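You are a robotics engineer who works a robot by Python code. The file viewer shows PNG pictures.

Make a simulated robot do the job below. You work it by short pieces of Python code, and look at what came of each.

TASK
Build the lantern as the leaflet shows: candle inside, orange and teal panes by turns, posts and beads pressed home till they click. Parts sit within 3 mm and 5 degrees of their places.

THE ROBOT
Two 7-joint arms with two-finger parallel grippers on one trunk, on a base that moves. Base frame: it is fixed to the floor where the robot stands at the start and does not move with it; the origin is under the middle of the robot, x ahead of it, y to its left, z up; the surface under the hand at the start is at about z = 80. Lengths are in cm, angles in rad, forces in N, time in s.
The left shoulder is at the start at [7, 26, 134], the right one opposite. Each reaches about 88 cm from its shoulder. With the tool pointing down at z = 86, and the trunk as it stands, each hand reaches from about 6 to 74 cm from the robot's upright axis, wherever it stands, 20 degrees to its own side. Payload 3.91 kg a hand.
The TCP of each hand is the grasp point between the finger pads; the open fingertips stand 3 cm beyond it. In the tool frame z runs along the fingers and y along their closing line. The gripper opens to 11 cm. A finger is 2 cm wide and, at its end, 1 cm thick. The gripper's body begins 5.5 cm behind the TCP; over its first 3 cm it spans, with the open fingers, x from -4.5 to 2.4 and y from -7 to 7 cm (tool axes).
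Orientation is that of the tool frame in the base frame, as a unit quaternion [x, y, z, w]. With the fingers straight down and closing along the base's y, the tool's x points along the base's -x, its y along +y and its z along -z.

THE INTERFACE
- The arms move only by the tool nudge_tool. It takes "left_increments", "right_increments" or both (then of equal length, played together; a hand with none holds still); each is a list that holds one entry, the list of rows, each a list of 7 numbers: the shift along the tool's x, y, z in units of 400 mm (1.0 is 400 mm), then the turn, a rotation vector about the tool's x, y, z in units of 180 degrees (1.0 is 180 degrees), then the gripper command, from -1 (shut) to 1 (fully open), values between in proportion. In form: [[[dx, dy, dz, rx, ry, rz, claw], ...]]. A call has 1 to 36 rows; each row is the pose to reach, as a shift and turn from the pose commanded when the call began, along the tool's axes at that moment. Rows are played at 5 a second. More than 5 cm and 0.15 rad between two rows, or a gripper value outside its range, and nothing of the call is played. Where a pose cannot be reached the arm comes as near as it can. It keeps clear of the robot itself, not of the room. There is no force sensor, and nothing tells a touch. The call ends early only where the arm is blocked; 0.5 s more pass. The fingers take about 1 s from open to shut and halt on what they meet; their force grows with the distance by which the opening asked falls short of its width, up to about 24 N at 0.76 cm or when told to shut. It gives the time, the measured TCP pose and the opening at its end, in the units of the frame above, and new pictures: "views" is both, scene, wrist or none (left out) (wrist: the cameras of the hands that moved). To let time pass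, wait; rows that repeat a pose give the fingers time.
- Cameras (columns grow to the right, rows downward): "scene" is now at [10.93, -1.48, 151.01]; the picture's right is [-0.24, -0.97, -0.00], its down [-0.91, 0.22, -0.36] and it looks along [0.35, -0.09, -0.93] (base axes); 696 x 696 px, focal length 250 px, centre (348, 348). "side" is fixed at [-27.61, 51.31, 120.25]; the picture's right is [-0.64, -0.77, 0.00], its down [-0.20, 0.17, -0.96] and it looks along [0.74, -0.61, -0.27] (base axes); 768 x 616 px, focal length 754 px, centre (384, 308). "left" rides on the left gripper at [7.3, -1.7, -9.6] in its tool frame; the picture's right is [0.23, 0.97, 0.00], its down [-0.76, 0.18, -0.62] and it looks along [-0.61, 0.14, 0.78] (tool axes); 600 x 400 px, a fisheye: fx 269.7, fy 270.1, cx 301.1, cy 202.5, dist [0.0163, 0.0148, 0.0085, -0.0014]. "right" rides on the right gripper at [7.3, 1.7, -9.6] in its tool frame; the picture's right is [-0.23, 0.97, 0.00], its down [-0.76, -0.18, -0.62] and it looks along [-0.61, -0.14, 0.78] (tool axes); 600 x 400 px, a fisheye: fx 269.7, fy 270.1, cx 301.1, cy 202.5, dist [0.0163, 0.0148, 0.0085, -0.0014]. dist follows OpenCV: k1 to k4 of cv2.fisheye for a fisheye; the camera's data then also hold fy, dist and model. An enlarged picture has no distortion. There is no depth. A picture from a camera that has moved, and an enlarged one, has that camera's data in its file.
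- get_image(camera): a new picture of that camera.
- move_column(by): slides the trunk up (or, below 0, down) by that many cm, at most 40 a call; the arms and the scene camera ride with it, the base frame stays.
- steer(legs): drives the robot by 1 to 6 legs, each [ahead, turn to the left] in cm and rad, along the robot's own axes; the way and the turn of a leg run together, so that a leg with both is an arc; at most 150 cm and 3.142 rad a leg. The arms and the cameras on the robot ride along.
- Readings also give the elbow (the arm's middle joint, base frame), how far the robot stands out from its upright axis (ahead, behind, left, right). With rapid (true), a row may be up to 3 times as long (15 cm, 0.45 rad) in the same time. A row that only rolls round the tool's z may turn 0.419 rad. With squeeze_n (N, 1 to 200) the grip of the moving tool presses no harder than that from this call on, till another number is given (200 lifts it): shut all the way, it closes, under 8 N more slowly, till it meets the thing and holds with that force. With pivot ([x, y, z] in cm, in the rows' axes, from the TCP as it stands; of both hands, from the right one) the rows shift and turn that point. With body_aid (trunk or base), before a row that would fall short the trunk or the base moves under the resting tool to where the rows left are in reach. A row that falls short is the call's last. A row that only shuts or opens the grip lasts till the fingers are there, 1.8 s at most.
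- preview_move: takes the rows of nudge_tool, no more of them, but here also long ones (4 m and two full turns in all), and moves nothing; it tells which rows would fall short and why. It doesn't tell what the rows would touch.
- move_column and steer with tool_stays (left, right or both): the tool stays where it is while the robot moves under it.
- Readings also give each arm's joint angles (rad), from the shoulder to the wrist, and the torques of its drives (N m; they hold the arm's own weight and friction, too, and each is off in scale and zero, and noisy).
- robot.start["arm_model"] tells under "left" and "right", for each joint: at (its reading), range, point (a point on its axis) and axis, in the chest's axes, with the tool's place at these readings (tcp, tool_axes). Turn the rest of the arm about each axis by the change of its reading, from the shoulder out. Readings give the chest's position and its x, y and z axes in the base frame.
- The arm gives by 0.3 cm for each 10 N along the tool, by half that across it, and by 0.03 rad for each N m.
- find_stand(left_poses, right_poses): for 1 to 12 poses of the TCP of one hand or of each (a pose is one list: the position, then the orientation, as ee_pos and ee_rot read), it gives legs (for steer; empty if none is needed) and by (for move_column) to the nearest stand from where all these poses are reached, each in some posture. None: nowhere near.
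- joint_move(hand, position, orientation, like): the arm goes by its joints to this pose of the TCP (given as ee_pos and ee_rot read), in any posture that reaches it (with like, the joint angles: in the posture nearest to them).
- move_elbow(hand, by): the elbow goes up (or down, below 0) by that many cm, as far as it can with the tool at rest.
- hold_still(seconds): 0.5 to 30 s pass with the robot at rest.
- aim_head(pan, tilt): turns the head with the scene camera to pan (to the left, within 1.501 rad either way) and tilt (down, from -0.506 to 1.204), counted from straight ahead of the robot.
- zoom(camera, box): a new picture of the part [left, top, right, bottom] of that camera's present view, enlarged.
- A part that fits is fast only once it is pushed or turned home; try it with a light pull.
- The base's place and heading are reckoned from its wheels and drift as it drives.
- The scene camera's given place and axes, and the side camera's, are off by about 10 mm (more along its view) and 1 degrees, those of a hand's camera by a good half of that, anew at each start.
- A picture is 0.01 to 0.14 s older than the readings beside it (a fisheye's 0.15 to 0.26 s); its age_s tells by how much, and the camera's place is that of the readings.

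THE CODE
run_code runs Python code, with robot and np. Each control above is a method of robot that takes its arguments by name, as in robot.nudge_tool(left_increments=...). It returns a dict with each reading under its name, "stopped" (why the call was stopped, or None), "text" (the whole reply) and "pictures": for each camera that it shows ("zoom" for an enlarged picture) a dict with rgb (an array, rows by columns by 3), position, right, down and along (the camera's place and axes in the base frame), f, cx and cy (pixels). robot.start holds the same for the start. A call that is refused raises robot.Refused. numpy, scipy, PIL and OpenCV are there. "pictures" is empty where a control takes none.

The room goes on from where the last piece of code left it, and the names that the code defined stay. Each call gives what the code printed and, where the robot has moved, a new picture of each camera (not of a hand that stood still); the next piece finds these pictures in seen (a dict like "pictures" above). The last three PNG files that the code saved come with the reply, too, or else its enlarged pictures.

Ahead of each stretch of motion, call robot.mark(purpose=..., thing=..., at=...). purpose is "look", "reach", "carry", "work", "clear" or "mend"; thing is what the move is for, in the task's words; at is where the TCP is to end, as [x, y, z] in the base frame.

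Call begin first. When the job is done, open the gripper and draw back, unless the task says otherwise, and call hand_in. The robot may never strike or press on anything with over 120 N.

Request:
begin()

```text
The code runs in /workdir/runs/start0.
t: 0.0
left_ee_pos: [47.55, 10.94, 106.62]
left_ee_rot: [0.0, 1.0, 0.0, -0.001]
left_finger_gap: 10.98
left_joint angles: [2.072, 0.077, -2.416, 1.936, -0.677, 0.223, -2.972]
left_joint torques: [21.85, 1.83, 4.77, -2.29, -0.16, 0.01, -0.17]
left_elbow: [41.6, 26.92, 150.02]
right_ee_pos: [43.43, -41.37, 105.74]
right_ee_rot: [0.001, 1.0, 0.0, 0.0]
right_finger_gap: 10.99
right_joint angles: [-0.934, 2.295, 0.454, 2.061, -0.859, 0.099, 2.588]
right_joint torques: [11.76, 8.13, 5.71, -1.32, -0.02, 0.06, -0.02]
right_elbow: [29.58, -53.51, 147.35]
trunk travel left (down, up): [-85.0, 9.0]
robot x, y, heading: [-0.13, -0.35, -0.001]
stands out: [52.1, 28.4, 34.3, 61.9]
chest position: [0.08, 0.06, 133.92]
chest axes: [[1.0, 0.0, -0.0002], [0.0, 1.0, 0.0002], [0.0002, -0.0002, 1.0]]
head pan, tilt: [-0.241, 1.206]
at 0 s; pictures: scene, right, left, side
```

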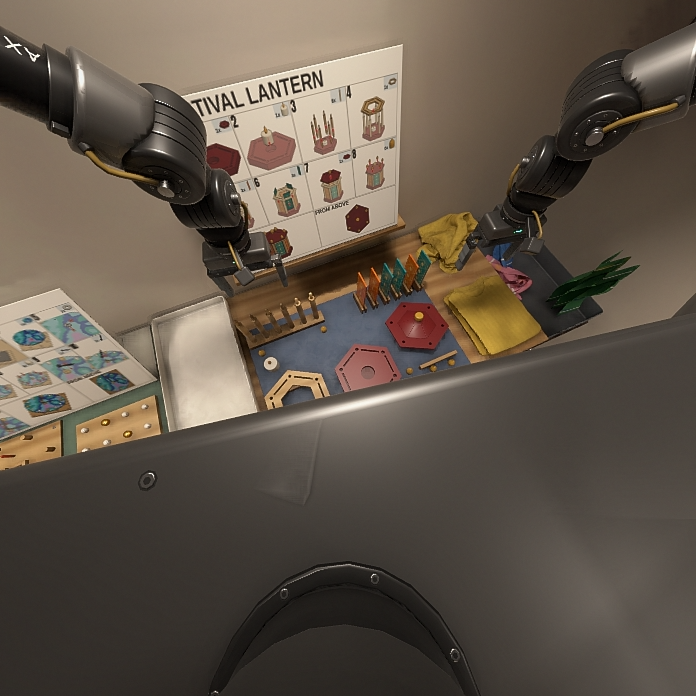

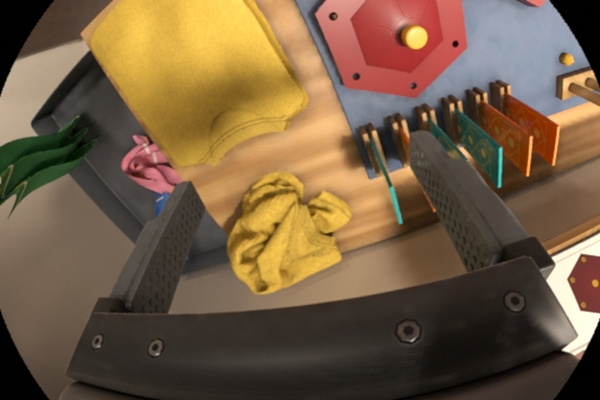

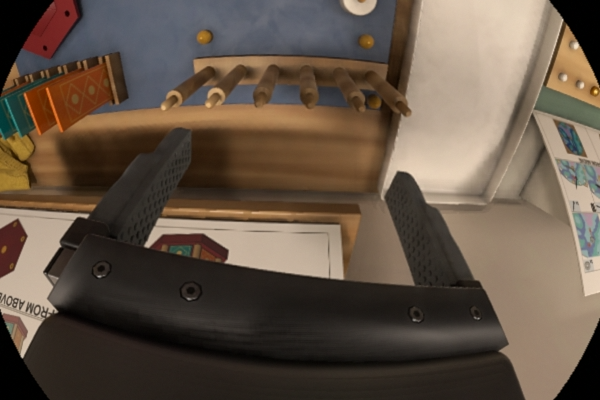

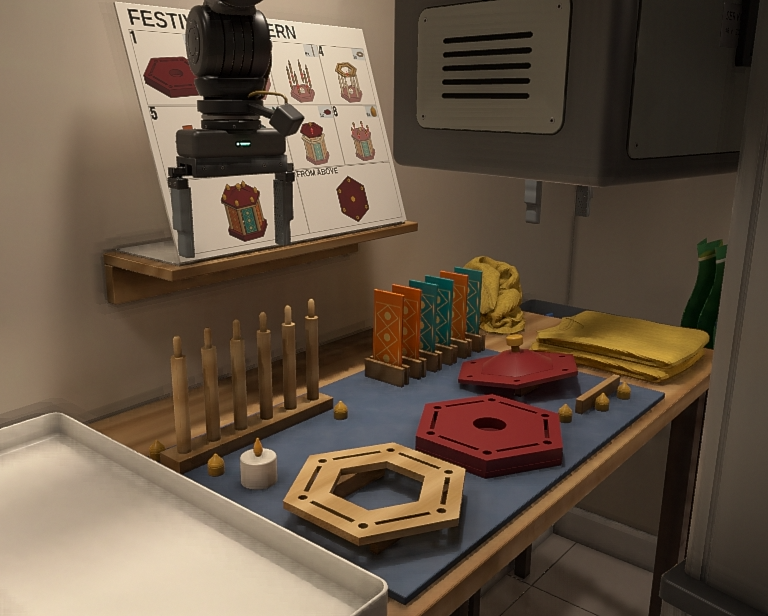

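```python
print(robot.start.keys())
print(robot.start['text'])
print(robot.start['arm_model'])
for k,v in robot.start['pictures'].items(): print(k,{a:(b if a!='rgb' else b.shape) for a,b in v.items()})
z1=robot.zoom(camera='scene',box=[180,35,420,275])
z2=robot.zoom(camera='side',box=[100,0,420,270])
print({a:(b if a!='rgb' else b.shape) for a,b in z1['pictures']['zoom'].items()})
print(z1['text'])
```

```text
dict_keys(['stopped', 'text', 't', 'left_ee_pos', 'left_ee_rot', 'left_finger_gap', 'left_joint angles', 'left_joint torques', 'left_elbow', 'right_ee_pos', 'right_ee_rot', 'right_finger_gap', 'right_joint angles', 'right_joint torques', 'right_elbow', 'trunk travel left (down, up)', 'robot x, y, heading', 'stands out', 'chest position', 'chest axes', 'head pan, tilt', 'pictures', 'arm_model'])
t: 0.0
left_ee_pos: [47.55, 10.94, 106.62]
left_ee_rot: [0.0, 1.0, 0.0, -0.001]
left_finger_gap: 10.98
left_joint angles: [2.072, 0.077, -2.416, 1.936, -0.677, 0.223, -2.972]
left_joint torques: [21.85, 1.83, 4.77, -2.29, -0.16, 0.01, -0.17]
left_elbow: [41.6, 26.92, 150.02]
right_ee_pos: [43.43, -41.37, 105.74]
right_ee_rot: [0.001, 1.0, 0.0, 0.0]
right_finger_gap: 10.99
right_joint angles: [-0.934, 2.295, 0.454, 2.061, -0.859, 0.099, 2.588]
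right_joint torques: [11.76, 8.13, 5.71, -1.32, -0.02, 0.06, -0.02]
right_elbow: [29.58, -53.51, 147.35]
trunk travel left (down, up): [-85.0, 9.0]
robot x, y, heading: [-0.13, -0.35, -0.001]
stands out: [52.1, 28.4, 34.3, 61.9]
chest position: [0.08, 0.06, 133.92]
chest axes: [[1.0, 0.0, -0.0002], [0.0, 1.0, 0.0002], [0.0002, -0.0002, 1.0]]
head pan, tilt: [-0.241, 1.206]
{'left': {'at': [2.07136, 0.07697, -2.41484, 1.93505, -0.67632, 0.2241, -2.97212], 'range': [[-1.15192, 2.96706], [-0.40143, 2.56563], [-2.56563, 2.56563], [0.03491, 2.51327], [-1.46608, 1.46608], [-2.00713, 2.00713], [-3.00197, 3.00197]], 'point': [[6.98, 18.8, 0.01], [6.98, 26.04, 0.0], [16.91, 26.91, 5.44], [41.32, 26.9, 16.16], [45.82, 11.38, -0.79], [47.52, 11.09, -8.35], [47.52, 11.09, -13.85]], 'axis': [[0.0, -1.0, 0.0002], [-0.48, 0.0001, 0.8773], [-0.8747, -0.077, -0.4786], [0.2685, 0.745, -0.6106], [-0.961, 0.1641, -0.2224], [0.1684, 0.9857, -0.0004], [-0.0001, 0.0004, 1.0]], 'slides': [False, False, False, False, False, False, False], 'tcp': [47.53, 11.08, -27.35], 'tool_axes': [[-1.0, -0.0002, -0.0001], [-0.0002, 1.0, -0.0004], [0.0001, -0.0004, -1.0]]}, 'right': {'at': [-0.93462, 2.29546, 0.45466, 2.06071, -0.85835, 0.09931, 2.58797], 'range': [[-1.15192, 2.96706], [-0.40143, 2.56563], [-2.56563, 2.56563], [0.03491, 2.51327], [-1.46608, 1.46608], [-2.00713, 2.00713], [-3.00197, 3.00197]], 'point': [[6.98, -18.76, 0.01], [6.98, -25.99, 0.01], [13.03, -34.49, 4.49], [29.62, -53.42, 13.29], [42.77, -40.91, -1.5], [43.43, -41.32, -9.22], [43.43, -41.32, -14.72]], 'axis': [[0.0, -1.0, 0.0002], [-0.5943, 0.0001, 0.8043], [0.5331, -0.7487, 0.394], [0.2801, 0.5956, 0.7528], [0.8461, -0.5237, 0.0995], [0.5263, 0.8503, -0.0003], [0.0002, -0.0004, -1.0]], 'slides': [False, False, False, False, False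, False, False], 'tcp': [43.43, -41.33, -28.22], 'tool_axes': [[-1.0, 0.0007, -0.0002], [0.0007, 1.0, -0.0004], [0.0002, -0.0004, -1.0]]}}
scene {'position': array([ 10.93,  -1.48, 151.01]), 'right': array([-2.392e-01, -9.710e-01, -1.000e-04]), 'down': array([-0.9073,  0.2235, -0.3563]), 'along': array([ 0.346 , -0.0851, -0.9344]), 'f': 249.5, 'cx': 348.0, 'cy': 348.0, 'age_s': 0.088, 'rgb': (696, 696, 3)}
right {'position': array([ 36.33, -39.72, 115.18]), 'right': array([ 2.296e-01,  9.733e-01, -1.000e-04]), 'down': array([ 0.7618, -0.1797,  0.6224]), 'along': array([ 0.6058, -0.1429, -0.7826]), 'f': 269.7, 'cx': 301.1, 'cy': 202.5, 'fy': 270.1, 'dist': array([ 0.0163,  0.0148,  0.0085, -0.0014]), 'model': 'fisheye', 'age_s': 0.226, 'rgb': (400, 600, 3)}
left {'position': array([ 40.21,   9.38, 116.16]), 'right': array([-2.287e-01,  9.735e-01,  6.000e-04]), 'down': array([0.7612, 0.1785, 0.6235]), 'along': array([ 0.6069,  0.1429, -0.7818]), 'f': 269.7, 'cx': 301.1, 'cy': 202.5, 'fy': 270.1, 'dist': array([ 0.0163,  0.0148,  0.0085, -0.0014]), 'model': 'fisheye', 'age_s': 0.221, 'rgb': (400, 600, 3)}
side {'position': array([-27.61,  51.31, 120.25]), 'right': array([-0.6356, -0.772 ,  0.    ]), 'down': array([-0.2046,  0.1685, -0.9642]), 'along': array([ 0.7444, -0.6129, -0.265 ]), 'f': 753.6, 'cx': 384.0, 'cy': 308.0, 'age_s': 0.086, 'rgb': (616, 768, 3)}
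{'position': array([ 10.93,  -1.48, 151.01]), 'right': array([-2.392e-01, -9.710e-01, -1.000e-04]), 'down': array([-0.9073,  0.2235, -0.3563]), 'along': array([ 0.346 , -0.0851, -0.9344]), 'f': 723.6, 'cx': 487.2, 'cy': 907.7, 'age_s': 0.088, 'rgb': (696, 696, 3)}
2.90 times; it has an f, cx and cy of its own
at 0 s; pictures: 002_zoom.png, 003_zoom.png
```

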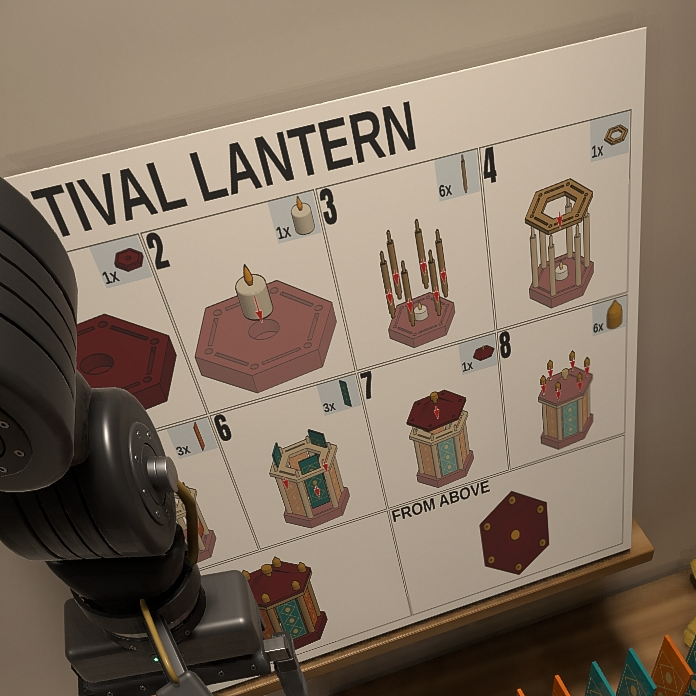

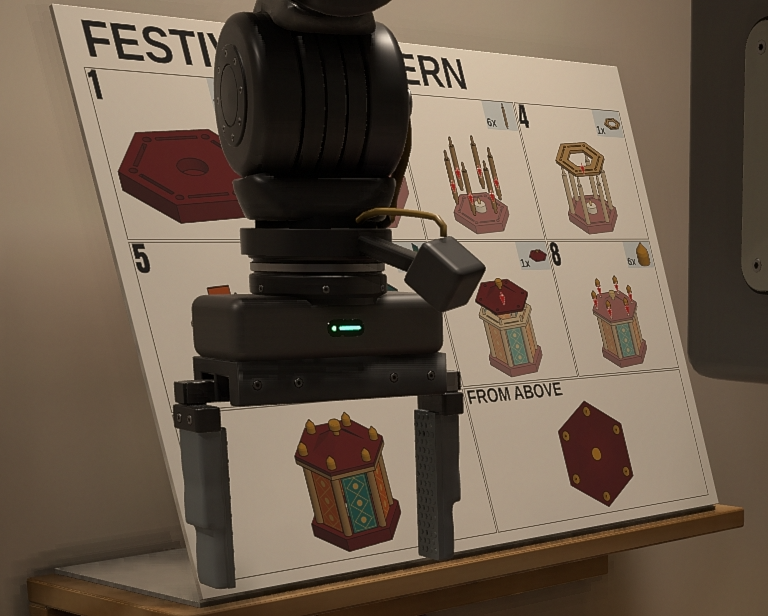

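```python
z1=robot.zoom(camera='scene',box=[295,80,405,190])
z2=robot.zoom(camera='scene',box=[235,145,345,255])
z3=robot.zoom(camera='scene',box=[300,145,410,255])
```

```text
at 0 s; pictures: 004_zoom.png, 005_zoom.png, 006_zoom.png
```

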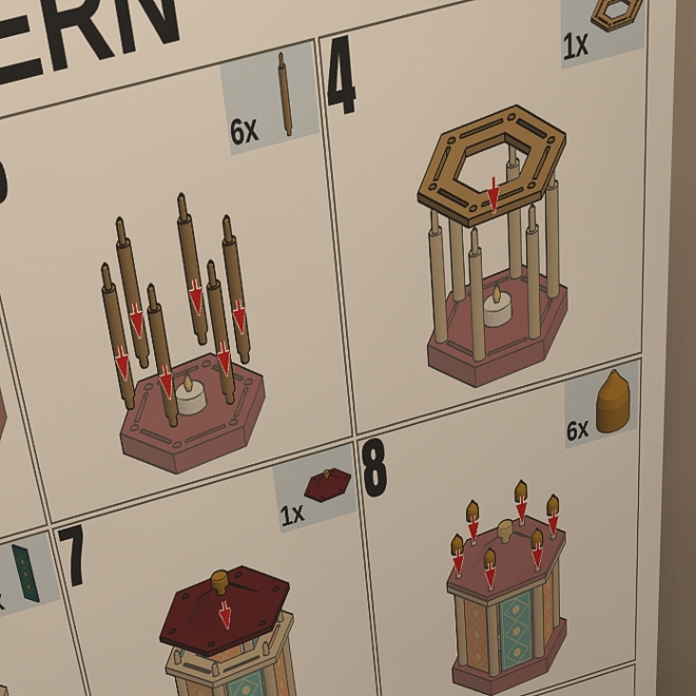

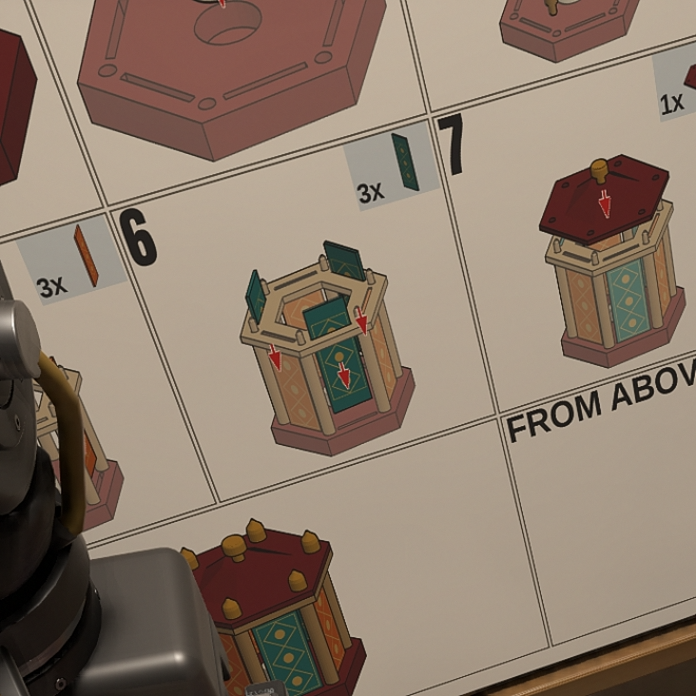

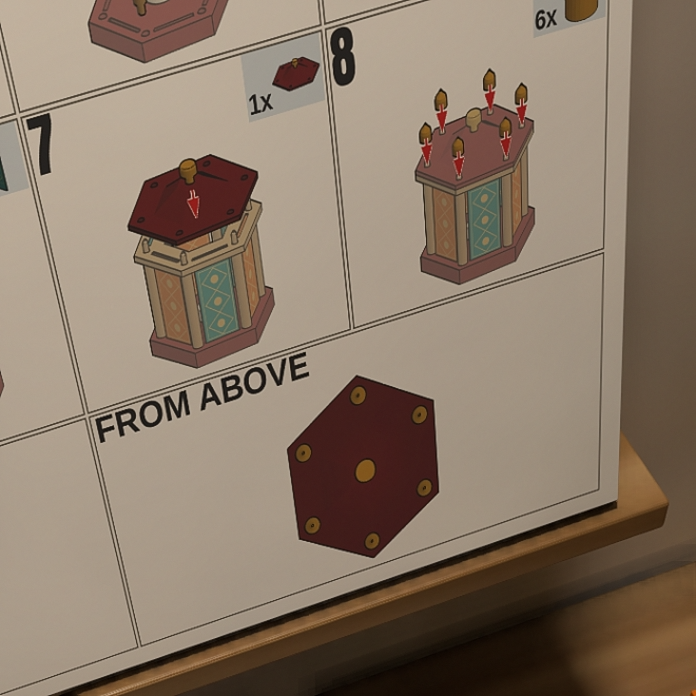

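```python
z1=robot.zoom(camera='side',box=[140,285,370,500])
z2=robot.zoom(camera='side',box=[270,370,580,590])
z3=robot.zoom(camera='side',box=[350,240,660,440])
```

```text
at 0 s; pictures: 007_zoom.png, 008_zoom.png, 009_zoom.png
```

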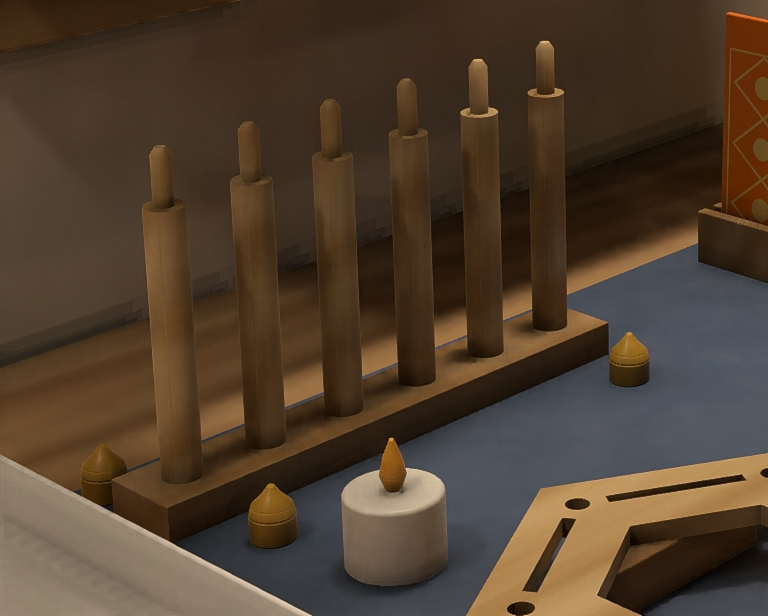

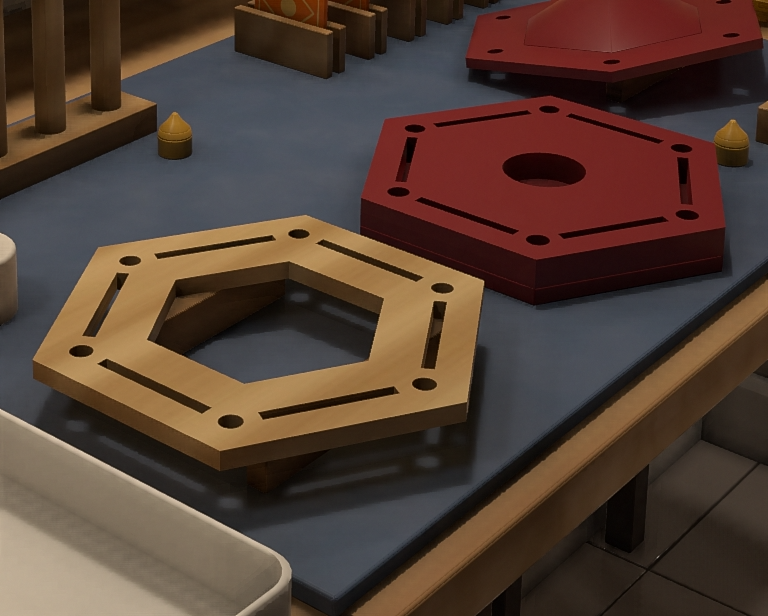

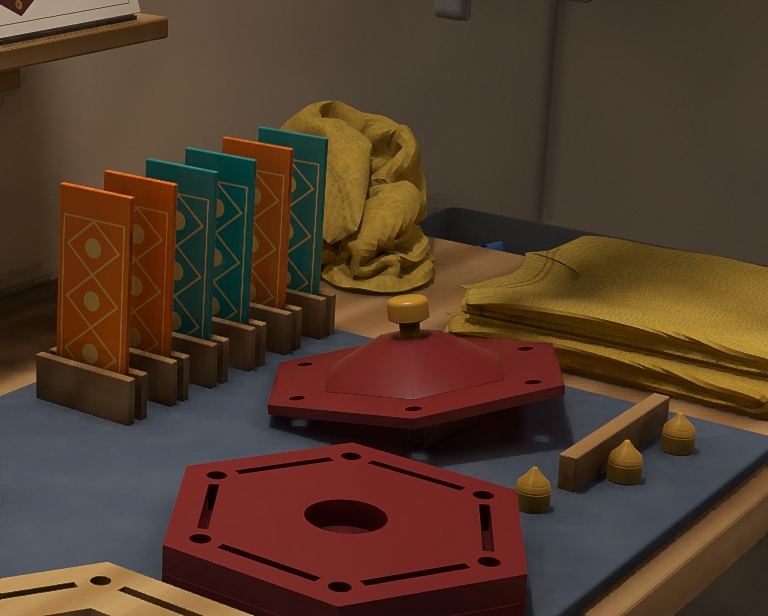

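```python
z1=robot.zoom(camera='scene',box=[225,280,345,410])
z2=robot.zoom(camera='scene',box=[325,285,465,400])
z3=robot.zoom(camera='scene',box=[335,235,455,345])
```

```text
at 0 s; pictures: 010_zoom.png, 011_zoom.png, 012_zoom.png
```

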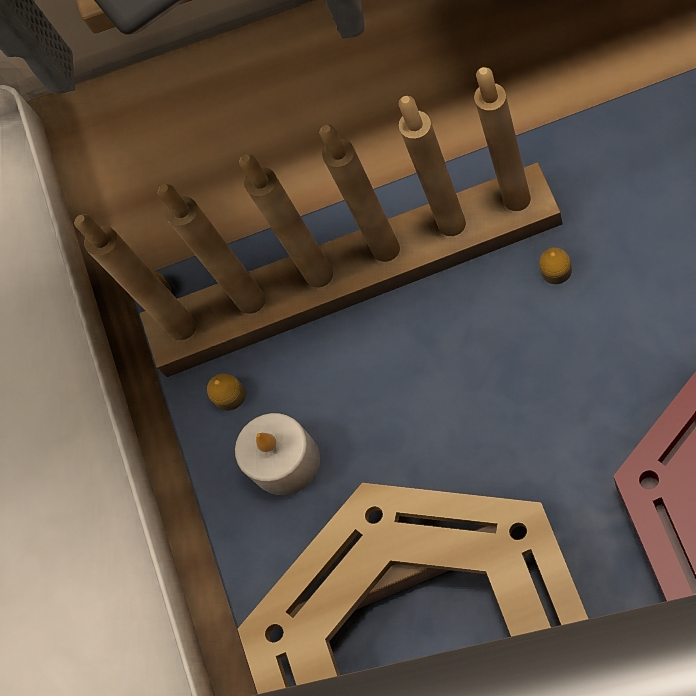

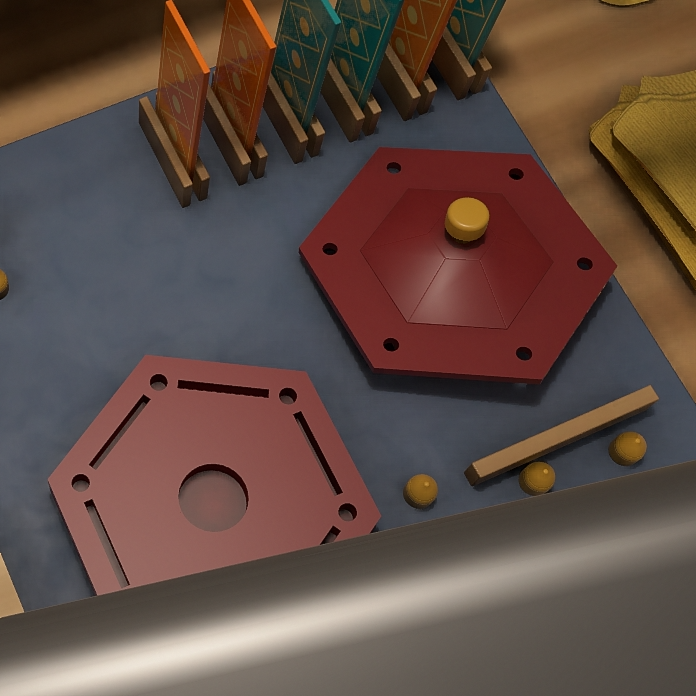

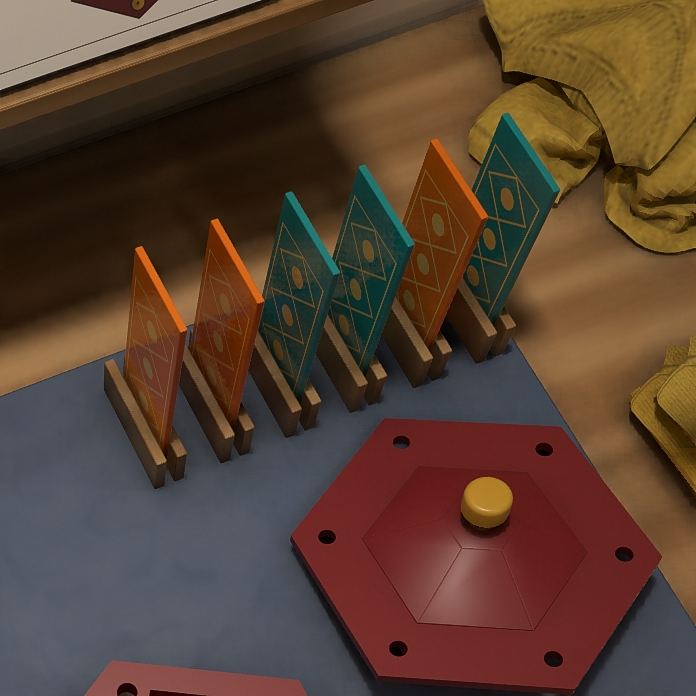

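```python
import time, os, cv2, pickle
from PIL import Image
from scipy.spatial.transform import Rotation as Rot
from scipy.optimize import least_squares
from scipy import ndimage as ndi
print(os.getcwd(), os.listdir('.'))
np.set_printoptions(precision=3,suppress=True,linewidth=160)
def meta(p): return {a:(b if a!='rgb' else b.shape) for a,b in p.items()}
a=robot.zoom(camera='left',box=[140,0,440,200]); print(a['text'],meta(a['pictures']['zoom']), a.keys())
b=robot.zoom(camera='right',box=[300,0,600,200]); print(b['text'],meta(b['pictures']['zoom']))
c=robot.zoom(camera='side',box=[160,110,320,270]); print(c['text'],meta(c['pictures']['zoom']))
print([m for m in dir(robot) if not m.startswith('_')])
```

```text
/workdir/runs/start0 ['now.json', '.link', '.new', '.mark', '.shown', 'printed.txt', 'pics']
1.45 times; it has an f, cx and cy of its own {'position': array([ 40.21,   9.38, 116.16]), 'right': array([-0.229,  0.974,  0.001]), 'down': array([0.761, 0.178, 0.624]), 'along': array([ 0.607,  0.143, -0.782]), 'f': 391.7, 'cx': 327.7, 'cy': 507.4, 'age_s': 0.221, 'rgb': (600, 600, 3)} dict_keys(['stopped', 'text', '1.45 times; it has an f, cx and cy of its own', 'pictures'])
1.03 times; it has an f, cx and cy of its own {'position': array([ 36.33, -39.72, 115.18]), 'right': array([ 0.23 ,  0.973, -0.   ]), 'down': array([ 0.762, -0.18 ,  0.622]), 'along': array([ 0.606, -0.143, -0.783]), 'f': 279.1, 'cx': 1.2, 'cy': 598.4, 'age_s': 0.226, 'rgb': (600, 600, 3)}
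3.85 times; it has an f, cx and cy of its own {'position': array([-27.61,  51.31, 120.25]), 'right': array([-0.636, -0.772,  0.   ]), 'down': array([-0.205,  0.169, -0.964]), 'along': array([ 0.744, -0.613, -0.265]), 'f': 2901.5, 'cx': 938.4, 'cy': 762.3, 'age_s': 0.086, 'rgb': (616, 768, 3)}
['Refused', 'start']
at 0 s; pictures: 013_zoom.png, 014_zoom.png, 015_zoom.png
```

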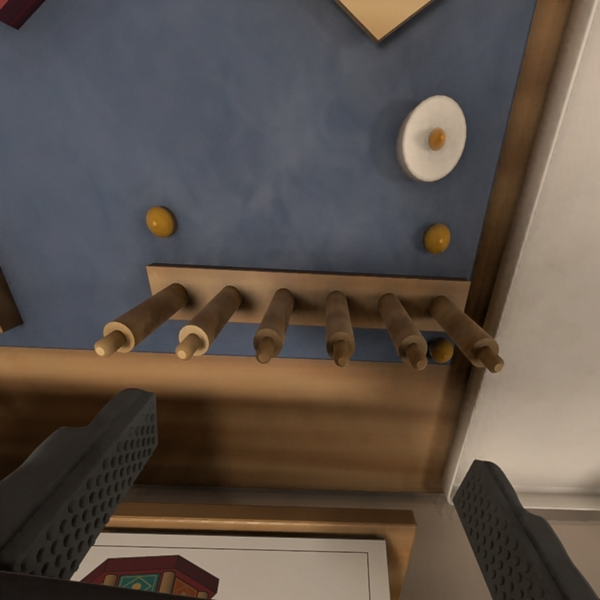

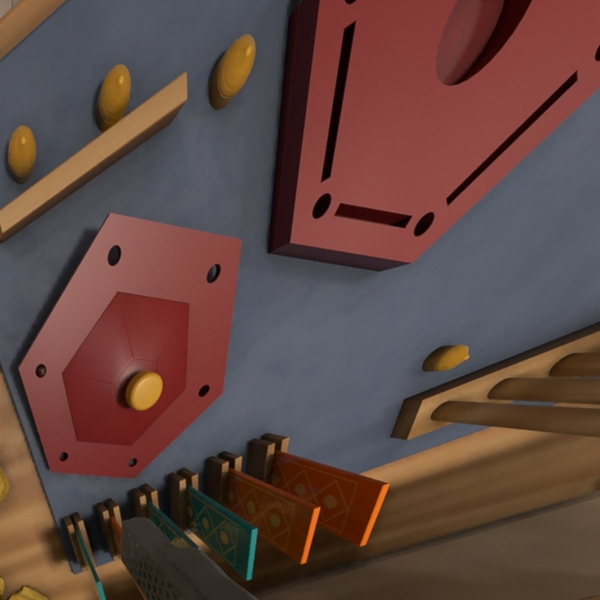

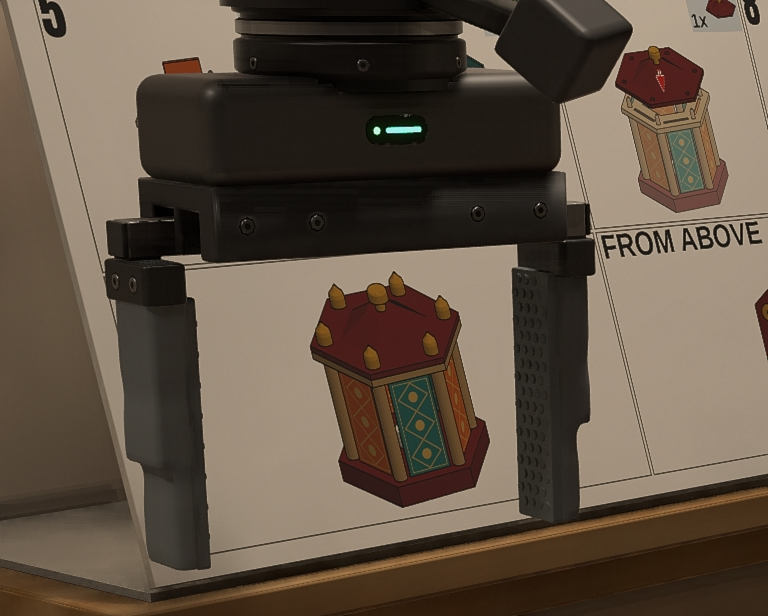

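```python
def Z(cam,box):
    p=robot.zoom(camera=cam,box=[float(b) for b in box])['pictures']['zoom']; p=dict(p); p['cam']=cam; return p
def camR(p):
    M=np.array([p['right'],p['down'],p['along']],float).T
    U,_,Vt=np.linalg.svd(M); return U@Vt
P0={'S1':Z('side',[140,285,370,500]),'S2':Z('side',[270,370,580,590]),'S3':Z('side',[350,240,660,440]),
'C1':Z('scene',[225,280,345,410]),'C2':Z('scene',[325,285,465,400]),'C3':Z('scene',[335,235,455,345]),
'L1':Z('left',[140,0,440,200]),'R1':Z('right',[300,0,600,200])}
obs=[]
def add(im,names,pts):
    for n,p in zip(names.split(),pts): obs.append((im,n,np.array(p,float)))
add('S1','P1 P2 P3 P4 P5 P6 B1 B2 B3 FL KFL KBL KFR KBR',[(161,147),(248,123),(330,100),(406,80),(478,60),(545,42),(102,444),(270,484),(629,332),(392,438),(167,507),(112,479),(608,321),(568,308)])
add('S2','G1 G0 G5 G4 G3 G2 H1 H0 H5 H4 H3 H2',[(130,261),(298,234),(441,288),(424,384),(231,421),(81,351),(415,128),(549,109),(681,148),(687,215),(538,240),(398,192)])
add('S3','F1 F2 F3 F4 F5 B4 B5 B6 N1a N1b N2a N2b N3a N3b N4a N4b N5a N5b N6a N6b',[(305,364),(297,398),(413,409),(533,382),(525,349),(534,466),(627,439),(680,412),(61,183),(133,198),(105,171),(177,183),(147,160),(217,171),(186,148),(255,159),(224,137),(292,148),(259,127),(328,138)])
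add('C1','P1 P2 P3 P4 P5 P6 B2 B3 FL G1 G0 G2 KFL KBL KFR KBR',[(82,219),(166,188),(247,159),(327,129),(406,100),(484,72),(217,382),(554,256),(261,436),(374,515),(518,531),(274,633),(159,369),(139,313),(562,214),(539,163)])
add('C2','H1 H0 H5 H2 F1 F0 F5 F4 F3 F2 B4 B5 B6',[(158,382),(288,396),(347,512),(80,483),(394,167),(516,174),(585,264),(524,353),(391,345),(330,249),(423,486),(543,473),(636,442)])
add('C3','N1a N1b N2a N2b N3a N3b N4a N4b N5a N5b N6a N6b',[(140,248),(184,331),(215,220),(261,301),(290,193),(336,273),(363,166),(410,245),(435,140),(484,218),(506,114),(556,191)])
add('L1','P6 P5 P4 P3 P2 P1 KFR KFL FL B2 B3 B1',[(101,349),(183,353),(262,357),(341,360),(421,364),(497,366),(146,265),(470,281),(440,138),(443,237),(153,221),(448,352)])
add('R1','H5 H0 F4 F3 F2 F1 F0 F5 N1b N1a N2b N2a N3b N3a',[(322,205),(424,223),(114,255),(213,272),(204,390),(133,462),(63,456),(41,370),(388,485),(366,544),(318,508),(305,563),(255,529),(249,578)])
names=sorted({o[1] for o in obs}); cams=['side','scene','left','right']
def pose(p,d):
    R=camR(p); return np.array(p['position'])+R@d[:3], R@Rot.from_rotvec(d[3:]).as_matrix()
def prj(p,C,R,X):
    q=(np.atleast_2d(X)-C)@R; return np.c_[p['f']*q[:,0]/q[:,2]+p['cx'],p['f']*q[:,1]/q[:,2]+p['cy']]
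def tri(rays):
    A=np.zeros((3,3));b=np.zeros(3)
    for C,d in rays:
        d=d/np.linalg.norm(d);M=np.eye(3)-np.outer(d,d);A+=M;b+=M@C
    return np.linalg.lstsq(A,b,rcond=None)[0]
X0=[]
for n in names:
    rs=[]
    for im,m,uv in obs:
        if m==n:
            p=P0[im];C,R=pose(p,np.zeros(6));rs.append((C,R@np.array([(uv[0]-p['cx'])/p['f'],(uv[1]-p['cy'])/p['f'],1])))
    X0.append(tri(rs) if len(rs)>1 else rs[0][0]+rs[0][1]*(82-rs[0][0][2])/rs[0][1][2])
sig={'side':[.6,.6,1.2,.012,.012,.012],'scene':[.6,.6,1.2,.012,.012,.012],'left':[.35,.35,.6,.007,.007,.007],'right':[.35,.35,.6,.007,.007,.007]}
def res(x):
    D={c:x[6*i:6*i+6] for i,c in enumerate(cams)};X=x[24:].reshape(-1,3);r=[]
    PS={im:pose(p,D[p['cam']]) for im,p in P0.items()}
    for im,n,uv in obs: r+=list((prj(P0[im],*PS[im],X[names.index(n)])[0]-uv)/1.2)
    for c in cams: r+=list(D[c]/sig[c])
    for n in names:
        if n[0] in 'GH': r.append((X[names.index(n)][2]-X[names.index(n[0]+'0')][2])/.02)
    return np.array(r)
s=least_squares(res,np.r_[np.zeros(24),np.ravel(X0)],loss='soft_l1')
print(np.sqrt(np.mean(s.fun**2)),np.abs(s.fun).max())
for i,c in enumerate(cams): print(c,s.x[6*i:6*i+3],np.degrees(s.x[6*i+3:6*i+6]))
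XX=dict(zip(names,s.x[24:].reshape(-1,3)))
for n in names: print(n,XX[n])
for k in 'GHF':
    Q=np.array([XX[k+str(i)] for i in range(6)]);c=Q.mean(0);print(k,c,np.linalg.norm(Q-c,axis=1),np.degrees(np.arctan2(Q[:,1]-c[1],Q[:,0]-c[0])))
Image.fromarray(np.zeros((8,8,3),np.uint8)).save('x.png')
```

```text
9.813696919535614 125.36671130834264
side [-0.374  0.175  0.249] [ 0.259  0.821 -0.81 ]
scene [ 0.004 -0.461 -0.799] [-0.654 -0.128 -0.822]
left [ 0.035 -0.48  -0.571] [ 0.    -0.118  0.422]
right [0.014 0.141 0.206] [ 2.22  -0.002 -0.435]
B1 [46.972 21.03  83.9  ]
B2 [40.021 17.556 83.861]
B3 [43.346 -1.621 84.055]
B4 [ 24.905 -22.73   84.38 ]
B5 [ 24.091 -29.541  84.449]
B6 [ 24.643 -35.316  84.458]
F0 [ 42.981 -34.89   83.543]
F1 [ 45.359 -27.755  83.065]
F2 [ 40.52  -21.995  83.613]
F3 [ 33.246 -23.333  84.828]
F4 [ 30.848 -30.483  85.478]
F5 [ 35.719 -36.253  84.85 ]
FL [35.651 14.891 86.536]
G0 [28.281  3.137 84.435]
G1 [30.751 10.235 84.434]
G2 [25.861 16.    84.432]
G3 [18.47  14.636 84.435]
G4 [16.038  7.514 84.435]
G5 [21.007  1.714 84.435]
H0 [ 31.955 -16.882  83.957]
H1 [34.439 -9.774 83.962]
H2 [29.54  -3.997 83.959]
H3 [22.211 -5.438 83.957]
H4 [ 19.782 -12.645  83.957]
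H5 [ 25.471 -18.642  83.936]
KBL [45.396 21.416 83.17 ]
KBR [49.577 -2.529 83.041]
KFL [41.965 20.762 83.13 ]
KFR [46.163 -2.504 83.443]
N1a [ 52.205 -14.232  94.903]
N1b [ 47.292 -15.198  94.916]
N2a [ 52.994 -18.165  94.879]
N2b [ 48.046 -19.141  94.967]
N3a [ 53.714 -22.108  94.848]
N3b [ 48.78  -23.019  94.951]
N4a [ 54.412 -25.961  94.948]
N4b [ 49.357 -26.745  95.119]
N5a [ 55.036 -29.796  95.047]
N5b [ 50.015 -30.615  95.165]
N6a [ 55.738 -33.652  95.091]
N6b [ 50.703 -34.478  95.184]
P1 [44.202 19.236 96.23 ]
P2 [44.95  15.347 96.262]
P3 [45.623 11.44  96.333]
P4 [46.348  7.557 96.353]
P5 [47.     3.689 96.438]
P6 [47.677 -0.2   96.477]
G [23.401  8.873 84.434] [7.531 7.474 7.539 7.586 7.487 7.548] [ -49.609   10.501   70.96   130.55  -169.544 -108.495]
H [ 27.233 -11.23   83.955] [7.365 7.352 7.592 7.666 7.584 7.619] [ -50.122   11.421   72.313  130.927 -169.241 -103.373]
F [ 38.112 -29.118  84.229] [7.583 7.465 7.544 7.584 7.496 7.551] [ -49.852   10.653   71.323  130.069 -169.362 -108.545]
at 0 s; pictures: x.png
```

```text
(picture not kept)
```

```python
obs=[(im,({'H5':'H0','H0':'H1'}.get(n,n) if im=='R1' else n),uv) for im,n,uv in obs]
s=least_squares(res,s.x,loss='soft_l1')
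print(np.sqrt(np.mean(s.fun**2)),np.abs(s.fun).max())
for k,(im,n,uv) in enumerate(obs):
    if np.abs(s.fun[2*k:2*k+2]).max()>2: print(im,n,s.fun[2*k:2*k+2]*1.2)
for i,c in enumerate(cams): print(c,s.x[6*i:6*i+3],np.degrees(s.x[6*i+3:6*i+6]))
XX=dict(zip(names,s.x[24:].reshape(-1,3)))
for n in names: print(n,XX[n])
for k in 'GHF':
    Q=np.array([XX[k+str(i)] for i in range(6)]);c=Q.mean(0);print(k,c,np.linalg.norm(Q-c,axis=1),np.degrees(np.arctan2(Q[:,1]-c[1],Q[:,0]-c[0])))
a=Z('side',[450,325,590,415]); b=Z('right',[330,0,480,110]); c=Z('side',[280,430,480,570])
```

```text
0.7484974007782728 9.381252000979526
S1 KBR [-2.683 -0.471]
C1 KBR [11.258  1.196]
side [-0.009 -0.035  0.078] [ 0.161  0.228 -0.499]
scene [ 0.24  -0.473 -0.873] [-0.093 -0.532 -1.076]
left [ 0.076 -0.002 -0.319] [-0.552  0.137  0.13 ]
right [ 0.04  -0.139  0.518] [ 0.082 -0.243  0.17 ]
B1 [47.769 21.425 83.856]
B2 [40.783 17.859 83.766]
B3 [44.279 -1.453 83.853]
B4 [ 25.813 -22.865  83.977]
B5 [ 25.048 -29.747  83.993]
B6 [ 25.657 -35.584  83.957]
F0 [ 44.224 -35.081  83.128]
F1 [ 46.651 -27.902  82.608]
F2 [ 41.735 -22.139  83.15 ]
F3 [ 34.376 -23.532  84.339]
F4 [ 31.959 -30.708  84.996]
F5 [ 36.847 -36.446  84.409]
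FL [36.372 15.124 86.437]
G0 [29.001  3.244 84.263]
G1 [31.467 10.401 84.263]
G2 [26.501 16.163 84.262]
G3 [19.019 14.744 84.263]
G4 [16.552  7.61  84.263]
G5 [21.575  1.843 84.263]
H0 [ 32.808 -16.882  83.773]
H1 [35.31  -9.723 83.772]
H2 [30.311 -3.917 83.77 ]
H3 [22.798 -5.284 83.773]
H4 [ 20.336 -12.445  83.773]
H5 [ 25.362 -18.276  83.773]
KBL [46.196 21.8   83.107]
KBR [50.649 -2.358 82.808]
KFL [42.73  21.111 83.051]
KFR [47.144 -2.334 83.23 ]
N1a [ 53.34 -14.21  94.71]
N1b [ 48.372 -15.215  94.662]
N2a [ 54.147 -18.154  94.692]
N2b [ 49.121 -19.178  94.743]
N3a [ 54.893 -22.123  94.652]
N3b [ 49.87  -23.065  94.732]
N4a [ 55.681 -26.061  94.687]
N4b [ 50.539 -26.868  94.845]
N5a [ 56.364 -29.955  94.754]
N5b [ 51.254 -30.796  94.858]
N6a [ 57.129 -33.876  94.765]
N6b [ 51.996 -34.72   94.846]
P1 [44.849 19.536 96.306]
P2 [45.629 15.63  96.321]
P3 [46.34  11.7   96.369]
P4 [47.106  7.794 96.365]
P5 [47.8    3.897 96.424]
P6 [48.521 -0.024 96.439]
G [24.019  9.001 84.263] [7.613 7.578 7.58  7.615 7.596 7.564] [ -49.128   10.649   70.889  131.042 -169.45  -108.853]
H [ 27.821 -11.088  83.772] [7.645 7.612 7.591 7.676 7.607 7.597] [ -49.283   10.326   70.847  130.873 -169.723 -108.888]
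F [ 39.299 -29.301  83.772] [7.621 7.574 7.591 7.605 7.573 7.58 ] [ -49.563   10.773   71.215  130.474 -169.154 -108.938]
at 0 s; pictures: 024_zoom.png, 025_zoom.png, 026_zoom.png
```

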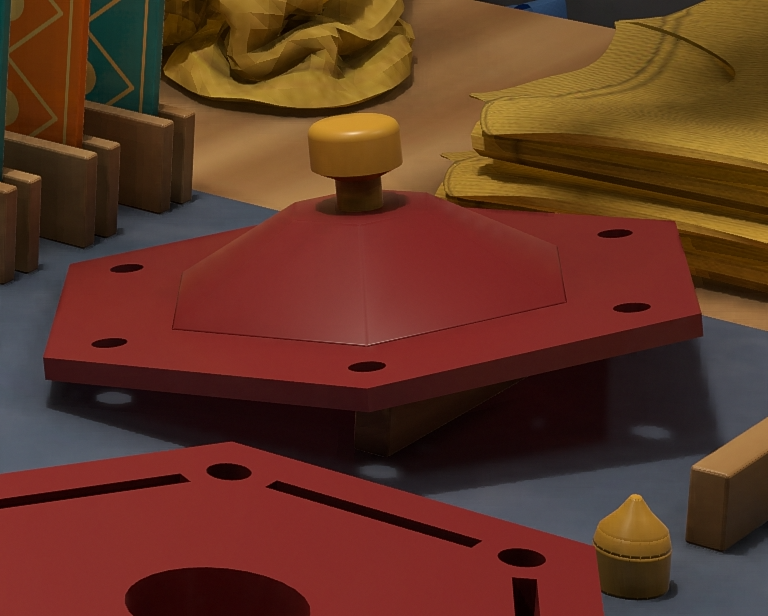

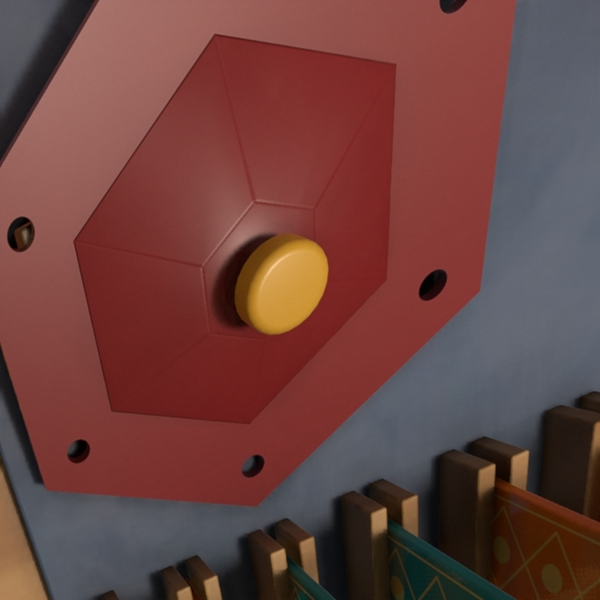

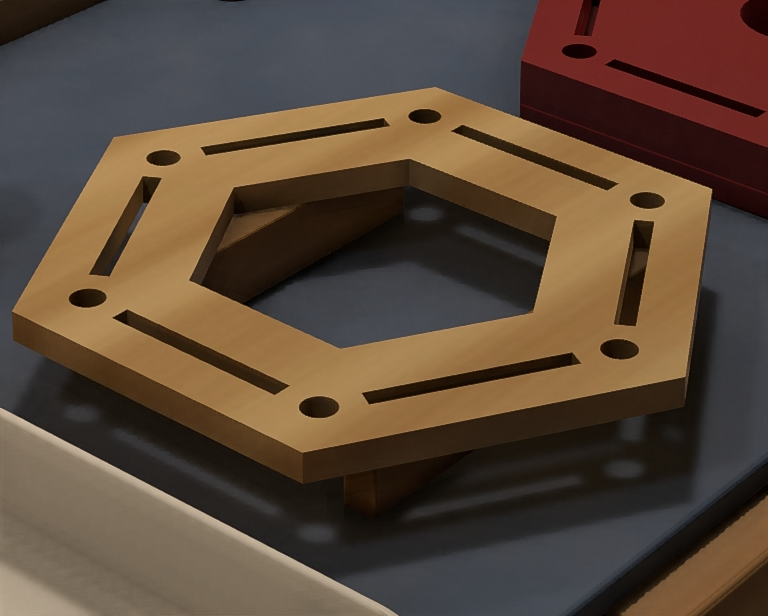

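```python
E1=Z('side',[90,200,430,320]); E2=Z('scene',[140,200,420,440]); E3=Z('left',[320,20,560,260])
```

```text
at 0 s; pictures: 027_zoom.png, 028_zoom.png, 029_zoom.png
```

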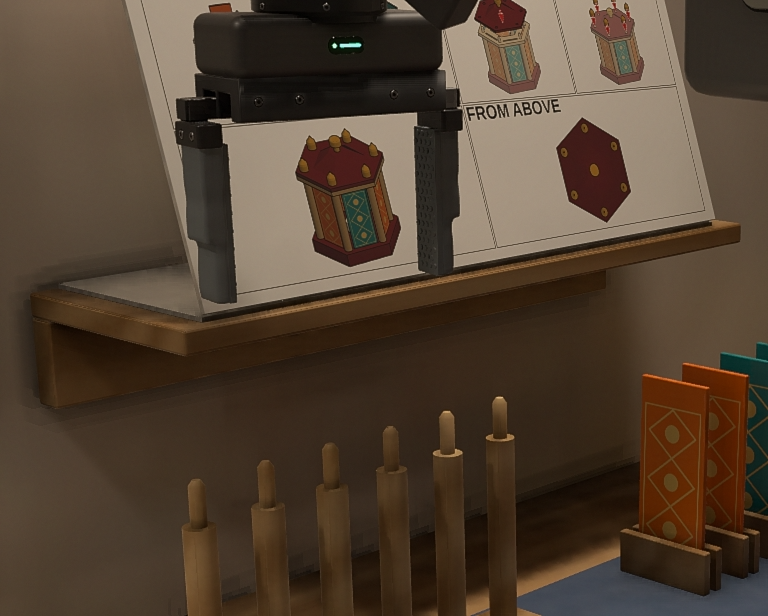

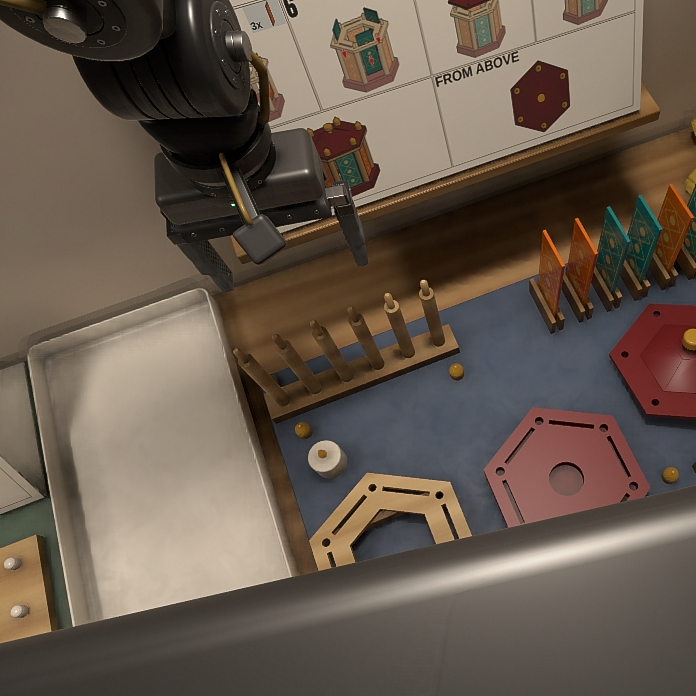

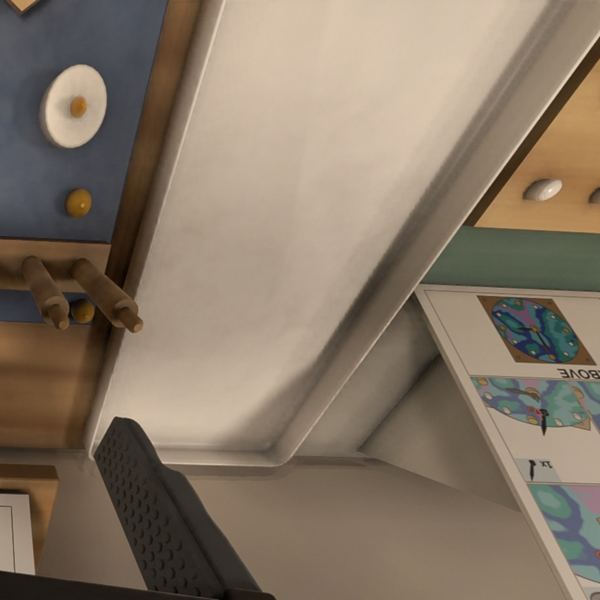

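```python
D0={c:s.x[6*i:6*i+6].copy() for i,c in enumerate(cams)}
def ray0(p,u,v,cam=None):
    C,R=pose(p,D0[cam or p['cam']]); return C,R@np.array([(u-p['cx'])/p['f'],(v-p['cy'])/p['f'],1])
SD=dict(robot.start['pictures']['side']);SD['cam']='side'
print('shelf FR',tri([ray0(E1,741,225),ray0(E2,660,111)]))
print('shelf FL',tri([ray0(E1,186,335),ray0(E3,58,479)]))
print('tray far right corner',tri([ray0(SD,57,413),ray0(E2,203,291),ray0(E3,93,458)]))
for z in (84,85,86,87):
    C,d=ray0(SD,385,590); a=C+d*(z-C[2])/d[2]; C,d=ray0(E2,290,577); b=C+d*(z-C[2])/d[2]; print(z,a,b)
print('leaflet TR',tri([ray0(SD,362,29),ray0(dict(robot.start['pictures']['scene'],cam='scene'),403,45)]))
for uv in [(395,163),(395,10),(610,185),(740,172)]:
    C,d=ray0(SD,*uv); print(uv,[ (C+d*(y-C[1])/d[1]).round(1) for y in (12,15,18)])
RD=np.diag([-1.,1,-1])
def Ryaw(deg): return Rot.from_euler('z',deg,degrees=True).as_matrix()@RD
cmd={h:(np.array(robot.start[h+'_ee_pos']),RD.copy()) for h in ('left','right')}
def row(h,p,R,g,ref=None):
    p0,R0=ref or cmd[h]
    return list(R0.T@(np.array(p)-p0)/40)+list(Rot.from_matrix(R0.T@R).as_rotvec()/np.pi)+[g]
def pv(h,poses):
    r=robot.preview_move(**{h+'_increments':[[row(h,p,Ryaw(y),1) for p,y in poses]]}); return r['text']
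print(pv('left',[([36.4,15.1,86],10)]))
for i in range(6):
    H=XX['H%d'%i]
    for y in (10,100):
        print(i,y,'L',pv('left',[([46,8,106],y),([H[0],H[1],106],y),([H[0],H[1],93],y)]))
```

```text
shelf FR [ 60.038 -28.195 102.06 ]
shelf FL [ 51.616  16.677 101.715]
tray far right corner [61.724 27.925 84.197]
84 [11.073 18.828 84.   ] [23.753 20.417 84.   ]
85 [10.008 19.723 85.   ] [23.565 20.091 85.   ]
86 [ 8.944 20.617 86.   ] [23.378 19.765 86.   ]
87 [ 7.879 21.512 87.   ] [23.19  19.439 87.   ]
leaflet TR [ 69.066 -24.042 131.169]
(395, 163) [array([ 18.6,  12. , 115.7]), array([ 15. ,  15. , 116.1]), array([ 11.5,  18. , 116.4])]
(395, 10) [array([ 18.8,  12. , 127. ]), array([ 15.3,  15. , 126.5]), array([ 11.7,  18. , 126. ])]
(610, 185) [array([ -1.2,  12. , 115.7]), array([ -3.2,  15. , 116. ]), array([ -5.3,  18. , 116.4])]
(740, 172) [array([ -8.9,  12. , 117. ]), array([-10.3,  15. , 117.3]), array([-11.8,  18. , 117.5])]
every row is in reach
0 10 L left hand would fall short: row 2, 3 (row 2: joint 2, 5 at its end (1 is at the shoulder); short by 2.4 cm and 0.0 rad; no clear posture reaches the last pose from here; it does with the tool turned by [-0.262, -0.052, 0.0] rad about the base axes; with body_aid the robot looks for a place from which the rows are in reach)
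0 100 L left hand would fall short: row 2, 3 (row 2: joint 2, 5 at its end (1 is at the shoulder); short by 2.6 cm and 0.0 rad; no clear posture reaches the last pose from here; it does with the tool turned by [-0.262, -0.052, 0.0] rad about the base axes; with body_aid the robot looks for a place from which the rows are in reach)
1 10 L every row is in reach
1 100 L every row is in reach
2 10 L every row is in reach
2 100 L every row is in reach
3 10 L left hand would fall short: row 2, 3 (row 2: the arm would meet the robot's body; short by 0.7 cm and 0.0 rad; another posture of the arm reaches the last pose; with body_aid the robot looks for a place from which the rows are in reach)
3 100 L every row is in reach
4 10 L left hand would fall short: row 2, 3 (row 2: joint 2, 5 at its end (1 is at the shoulder); short by 5.2 cm and 0.0 rad; the last pose is in reach with the trunk moved by -50.0 cm; with body_aid the robot looks for a place from which the rows are in reach)
4 100 L left hand would fall short: row 2, 3 (row 2: joint 2, 5 at its end (1 is at the shoulder); short by 5.4 cm and 0.0 rad; the last pose is in reach with the trunk moved by -55.0 cm; with body_aid the robot looks for a place from which the rows are in reach)
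5 10 L left hand would fall short: row 2, 3 (row 2: joint 2, 5 at its end (1 is at the shoulder); short by 7.0 cm and 0.0 rad; no clear posture reaches the last pose from here; it does with the tool turned by [-0.209, 0.157, 0.0] rad about the base axes; with body_aid the robot looks for a place from which the rows are in reach)
5 100 L left hand would fall short: row 2, 3 (row 2: joint 2, 5 at its end (1 is at the shoulder); short by 7.0 cm and 0.0 rad; no clear posture reaches the last pose from here; it does with the tool turned by [-0.209, 0.157, 0.0] rad about the base axes; with body_aid the robot looks for a place from which the rows are in reach)
at 0 s; pictures: scene, side
```

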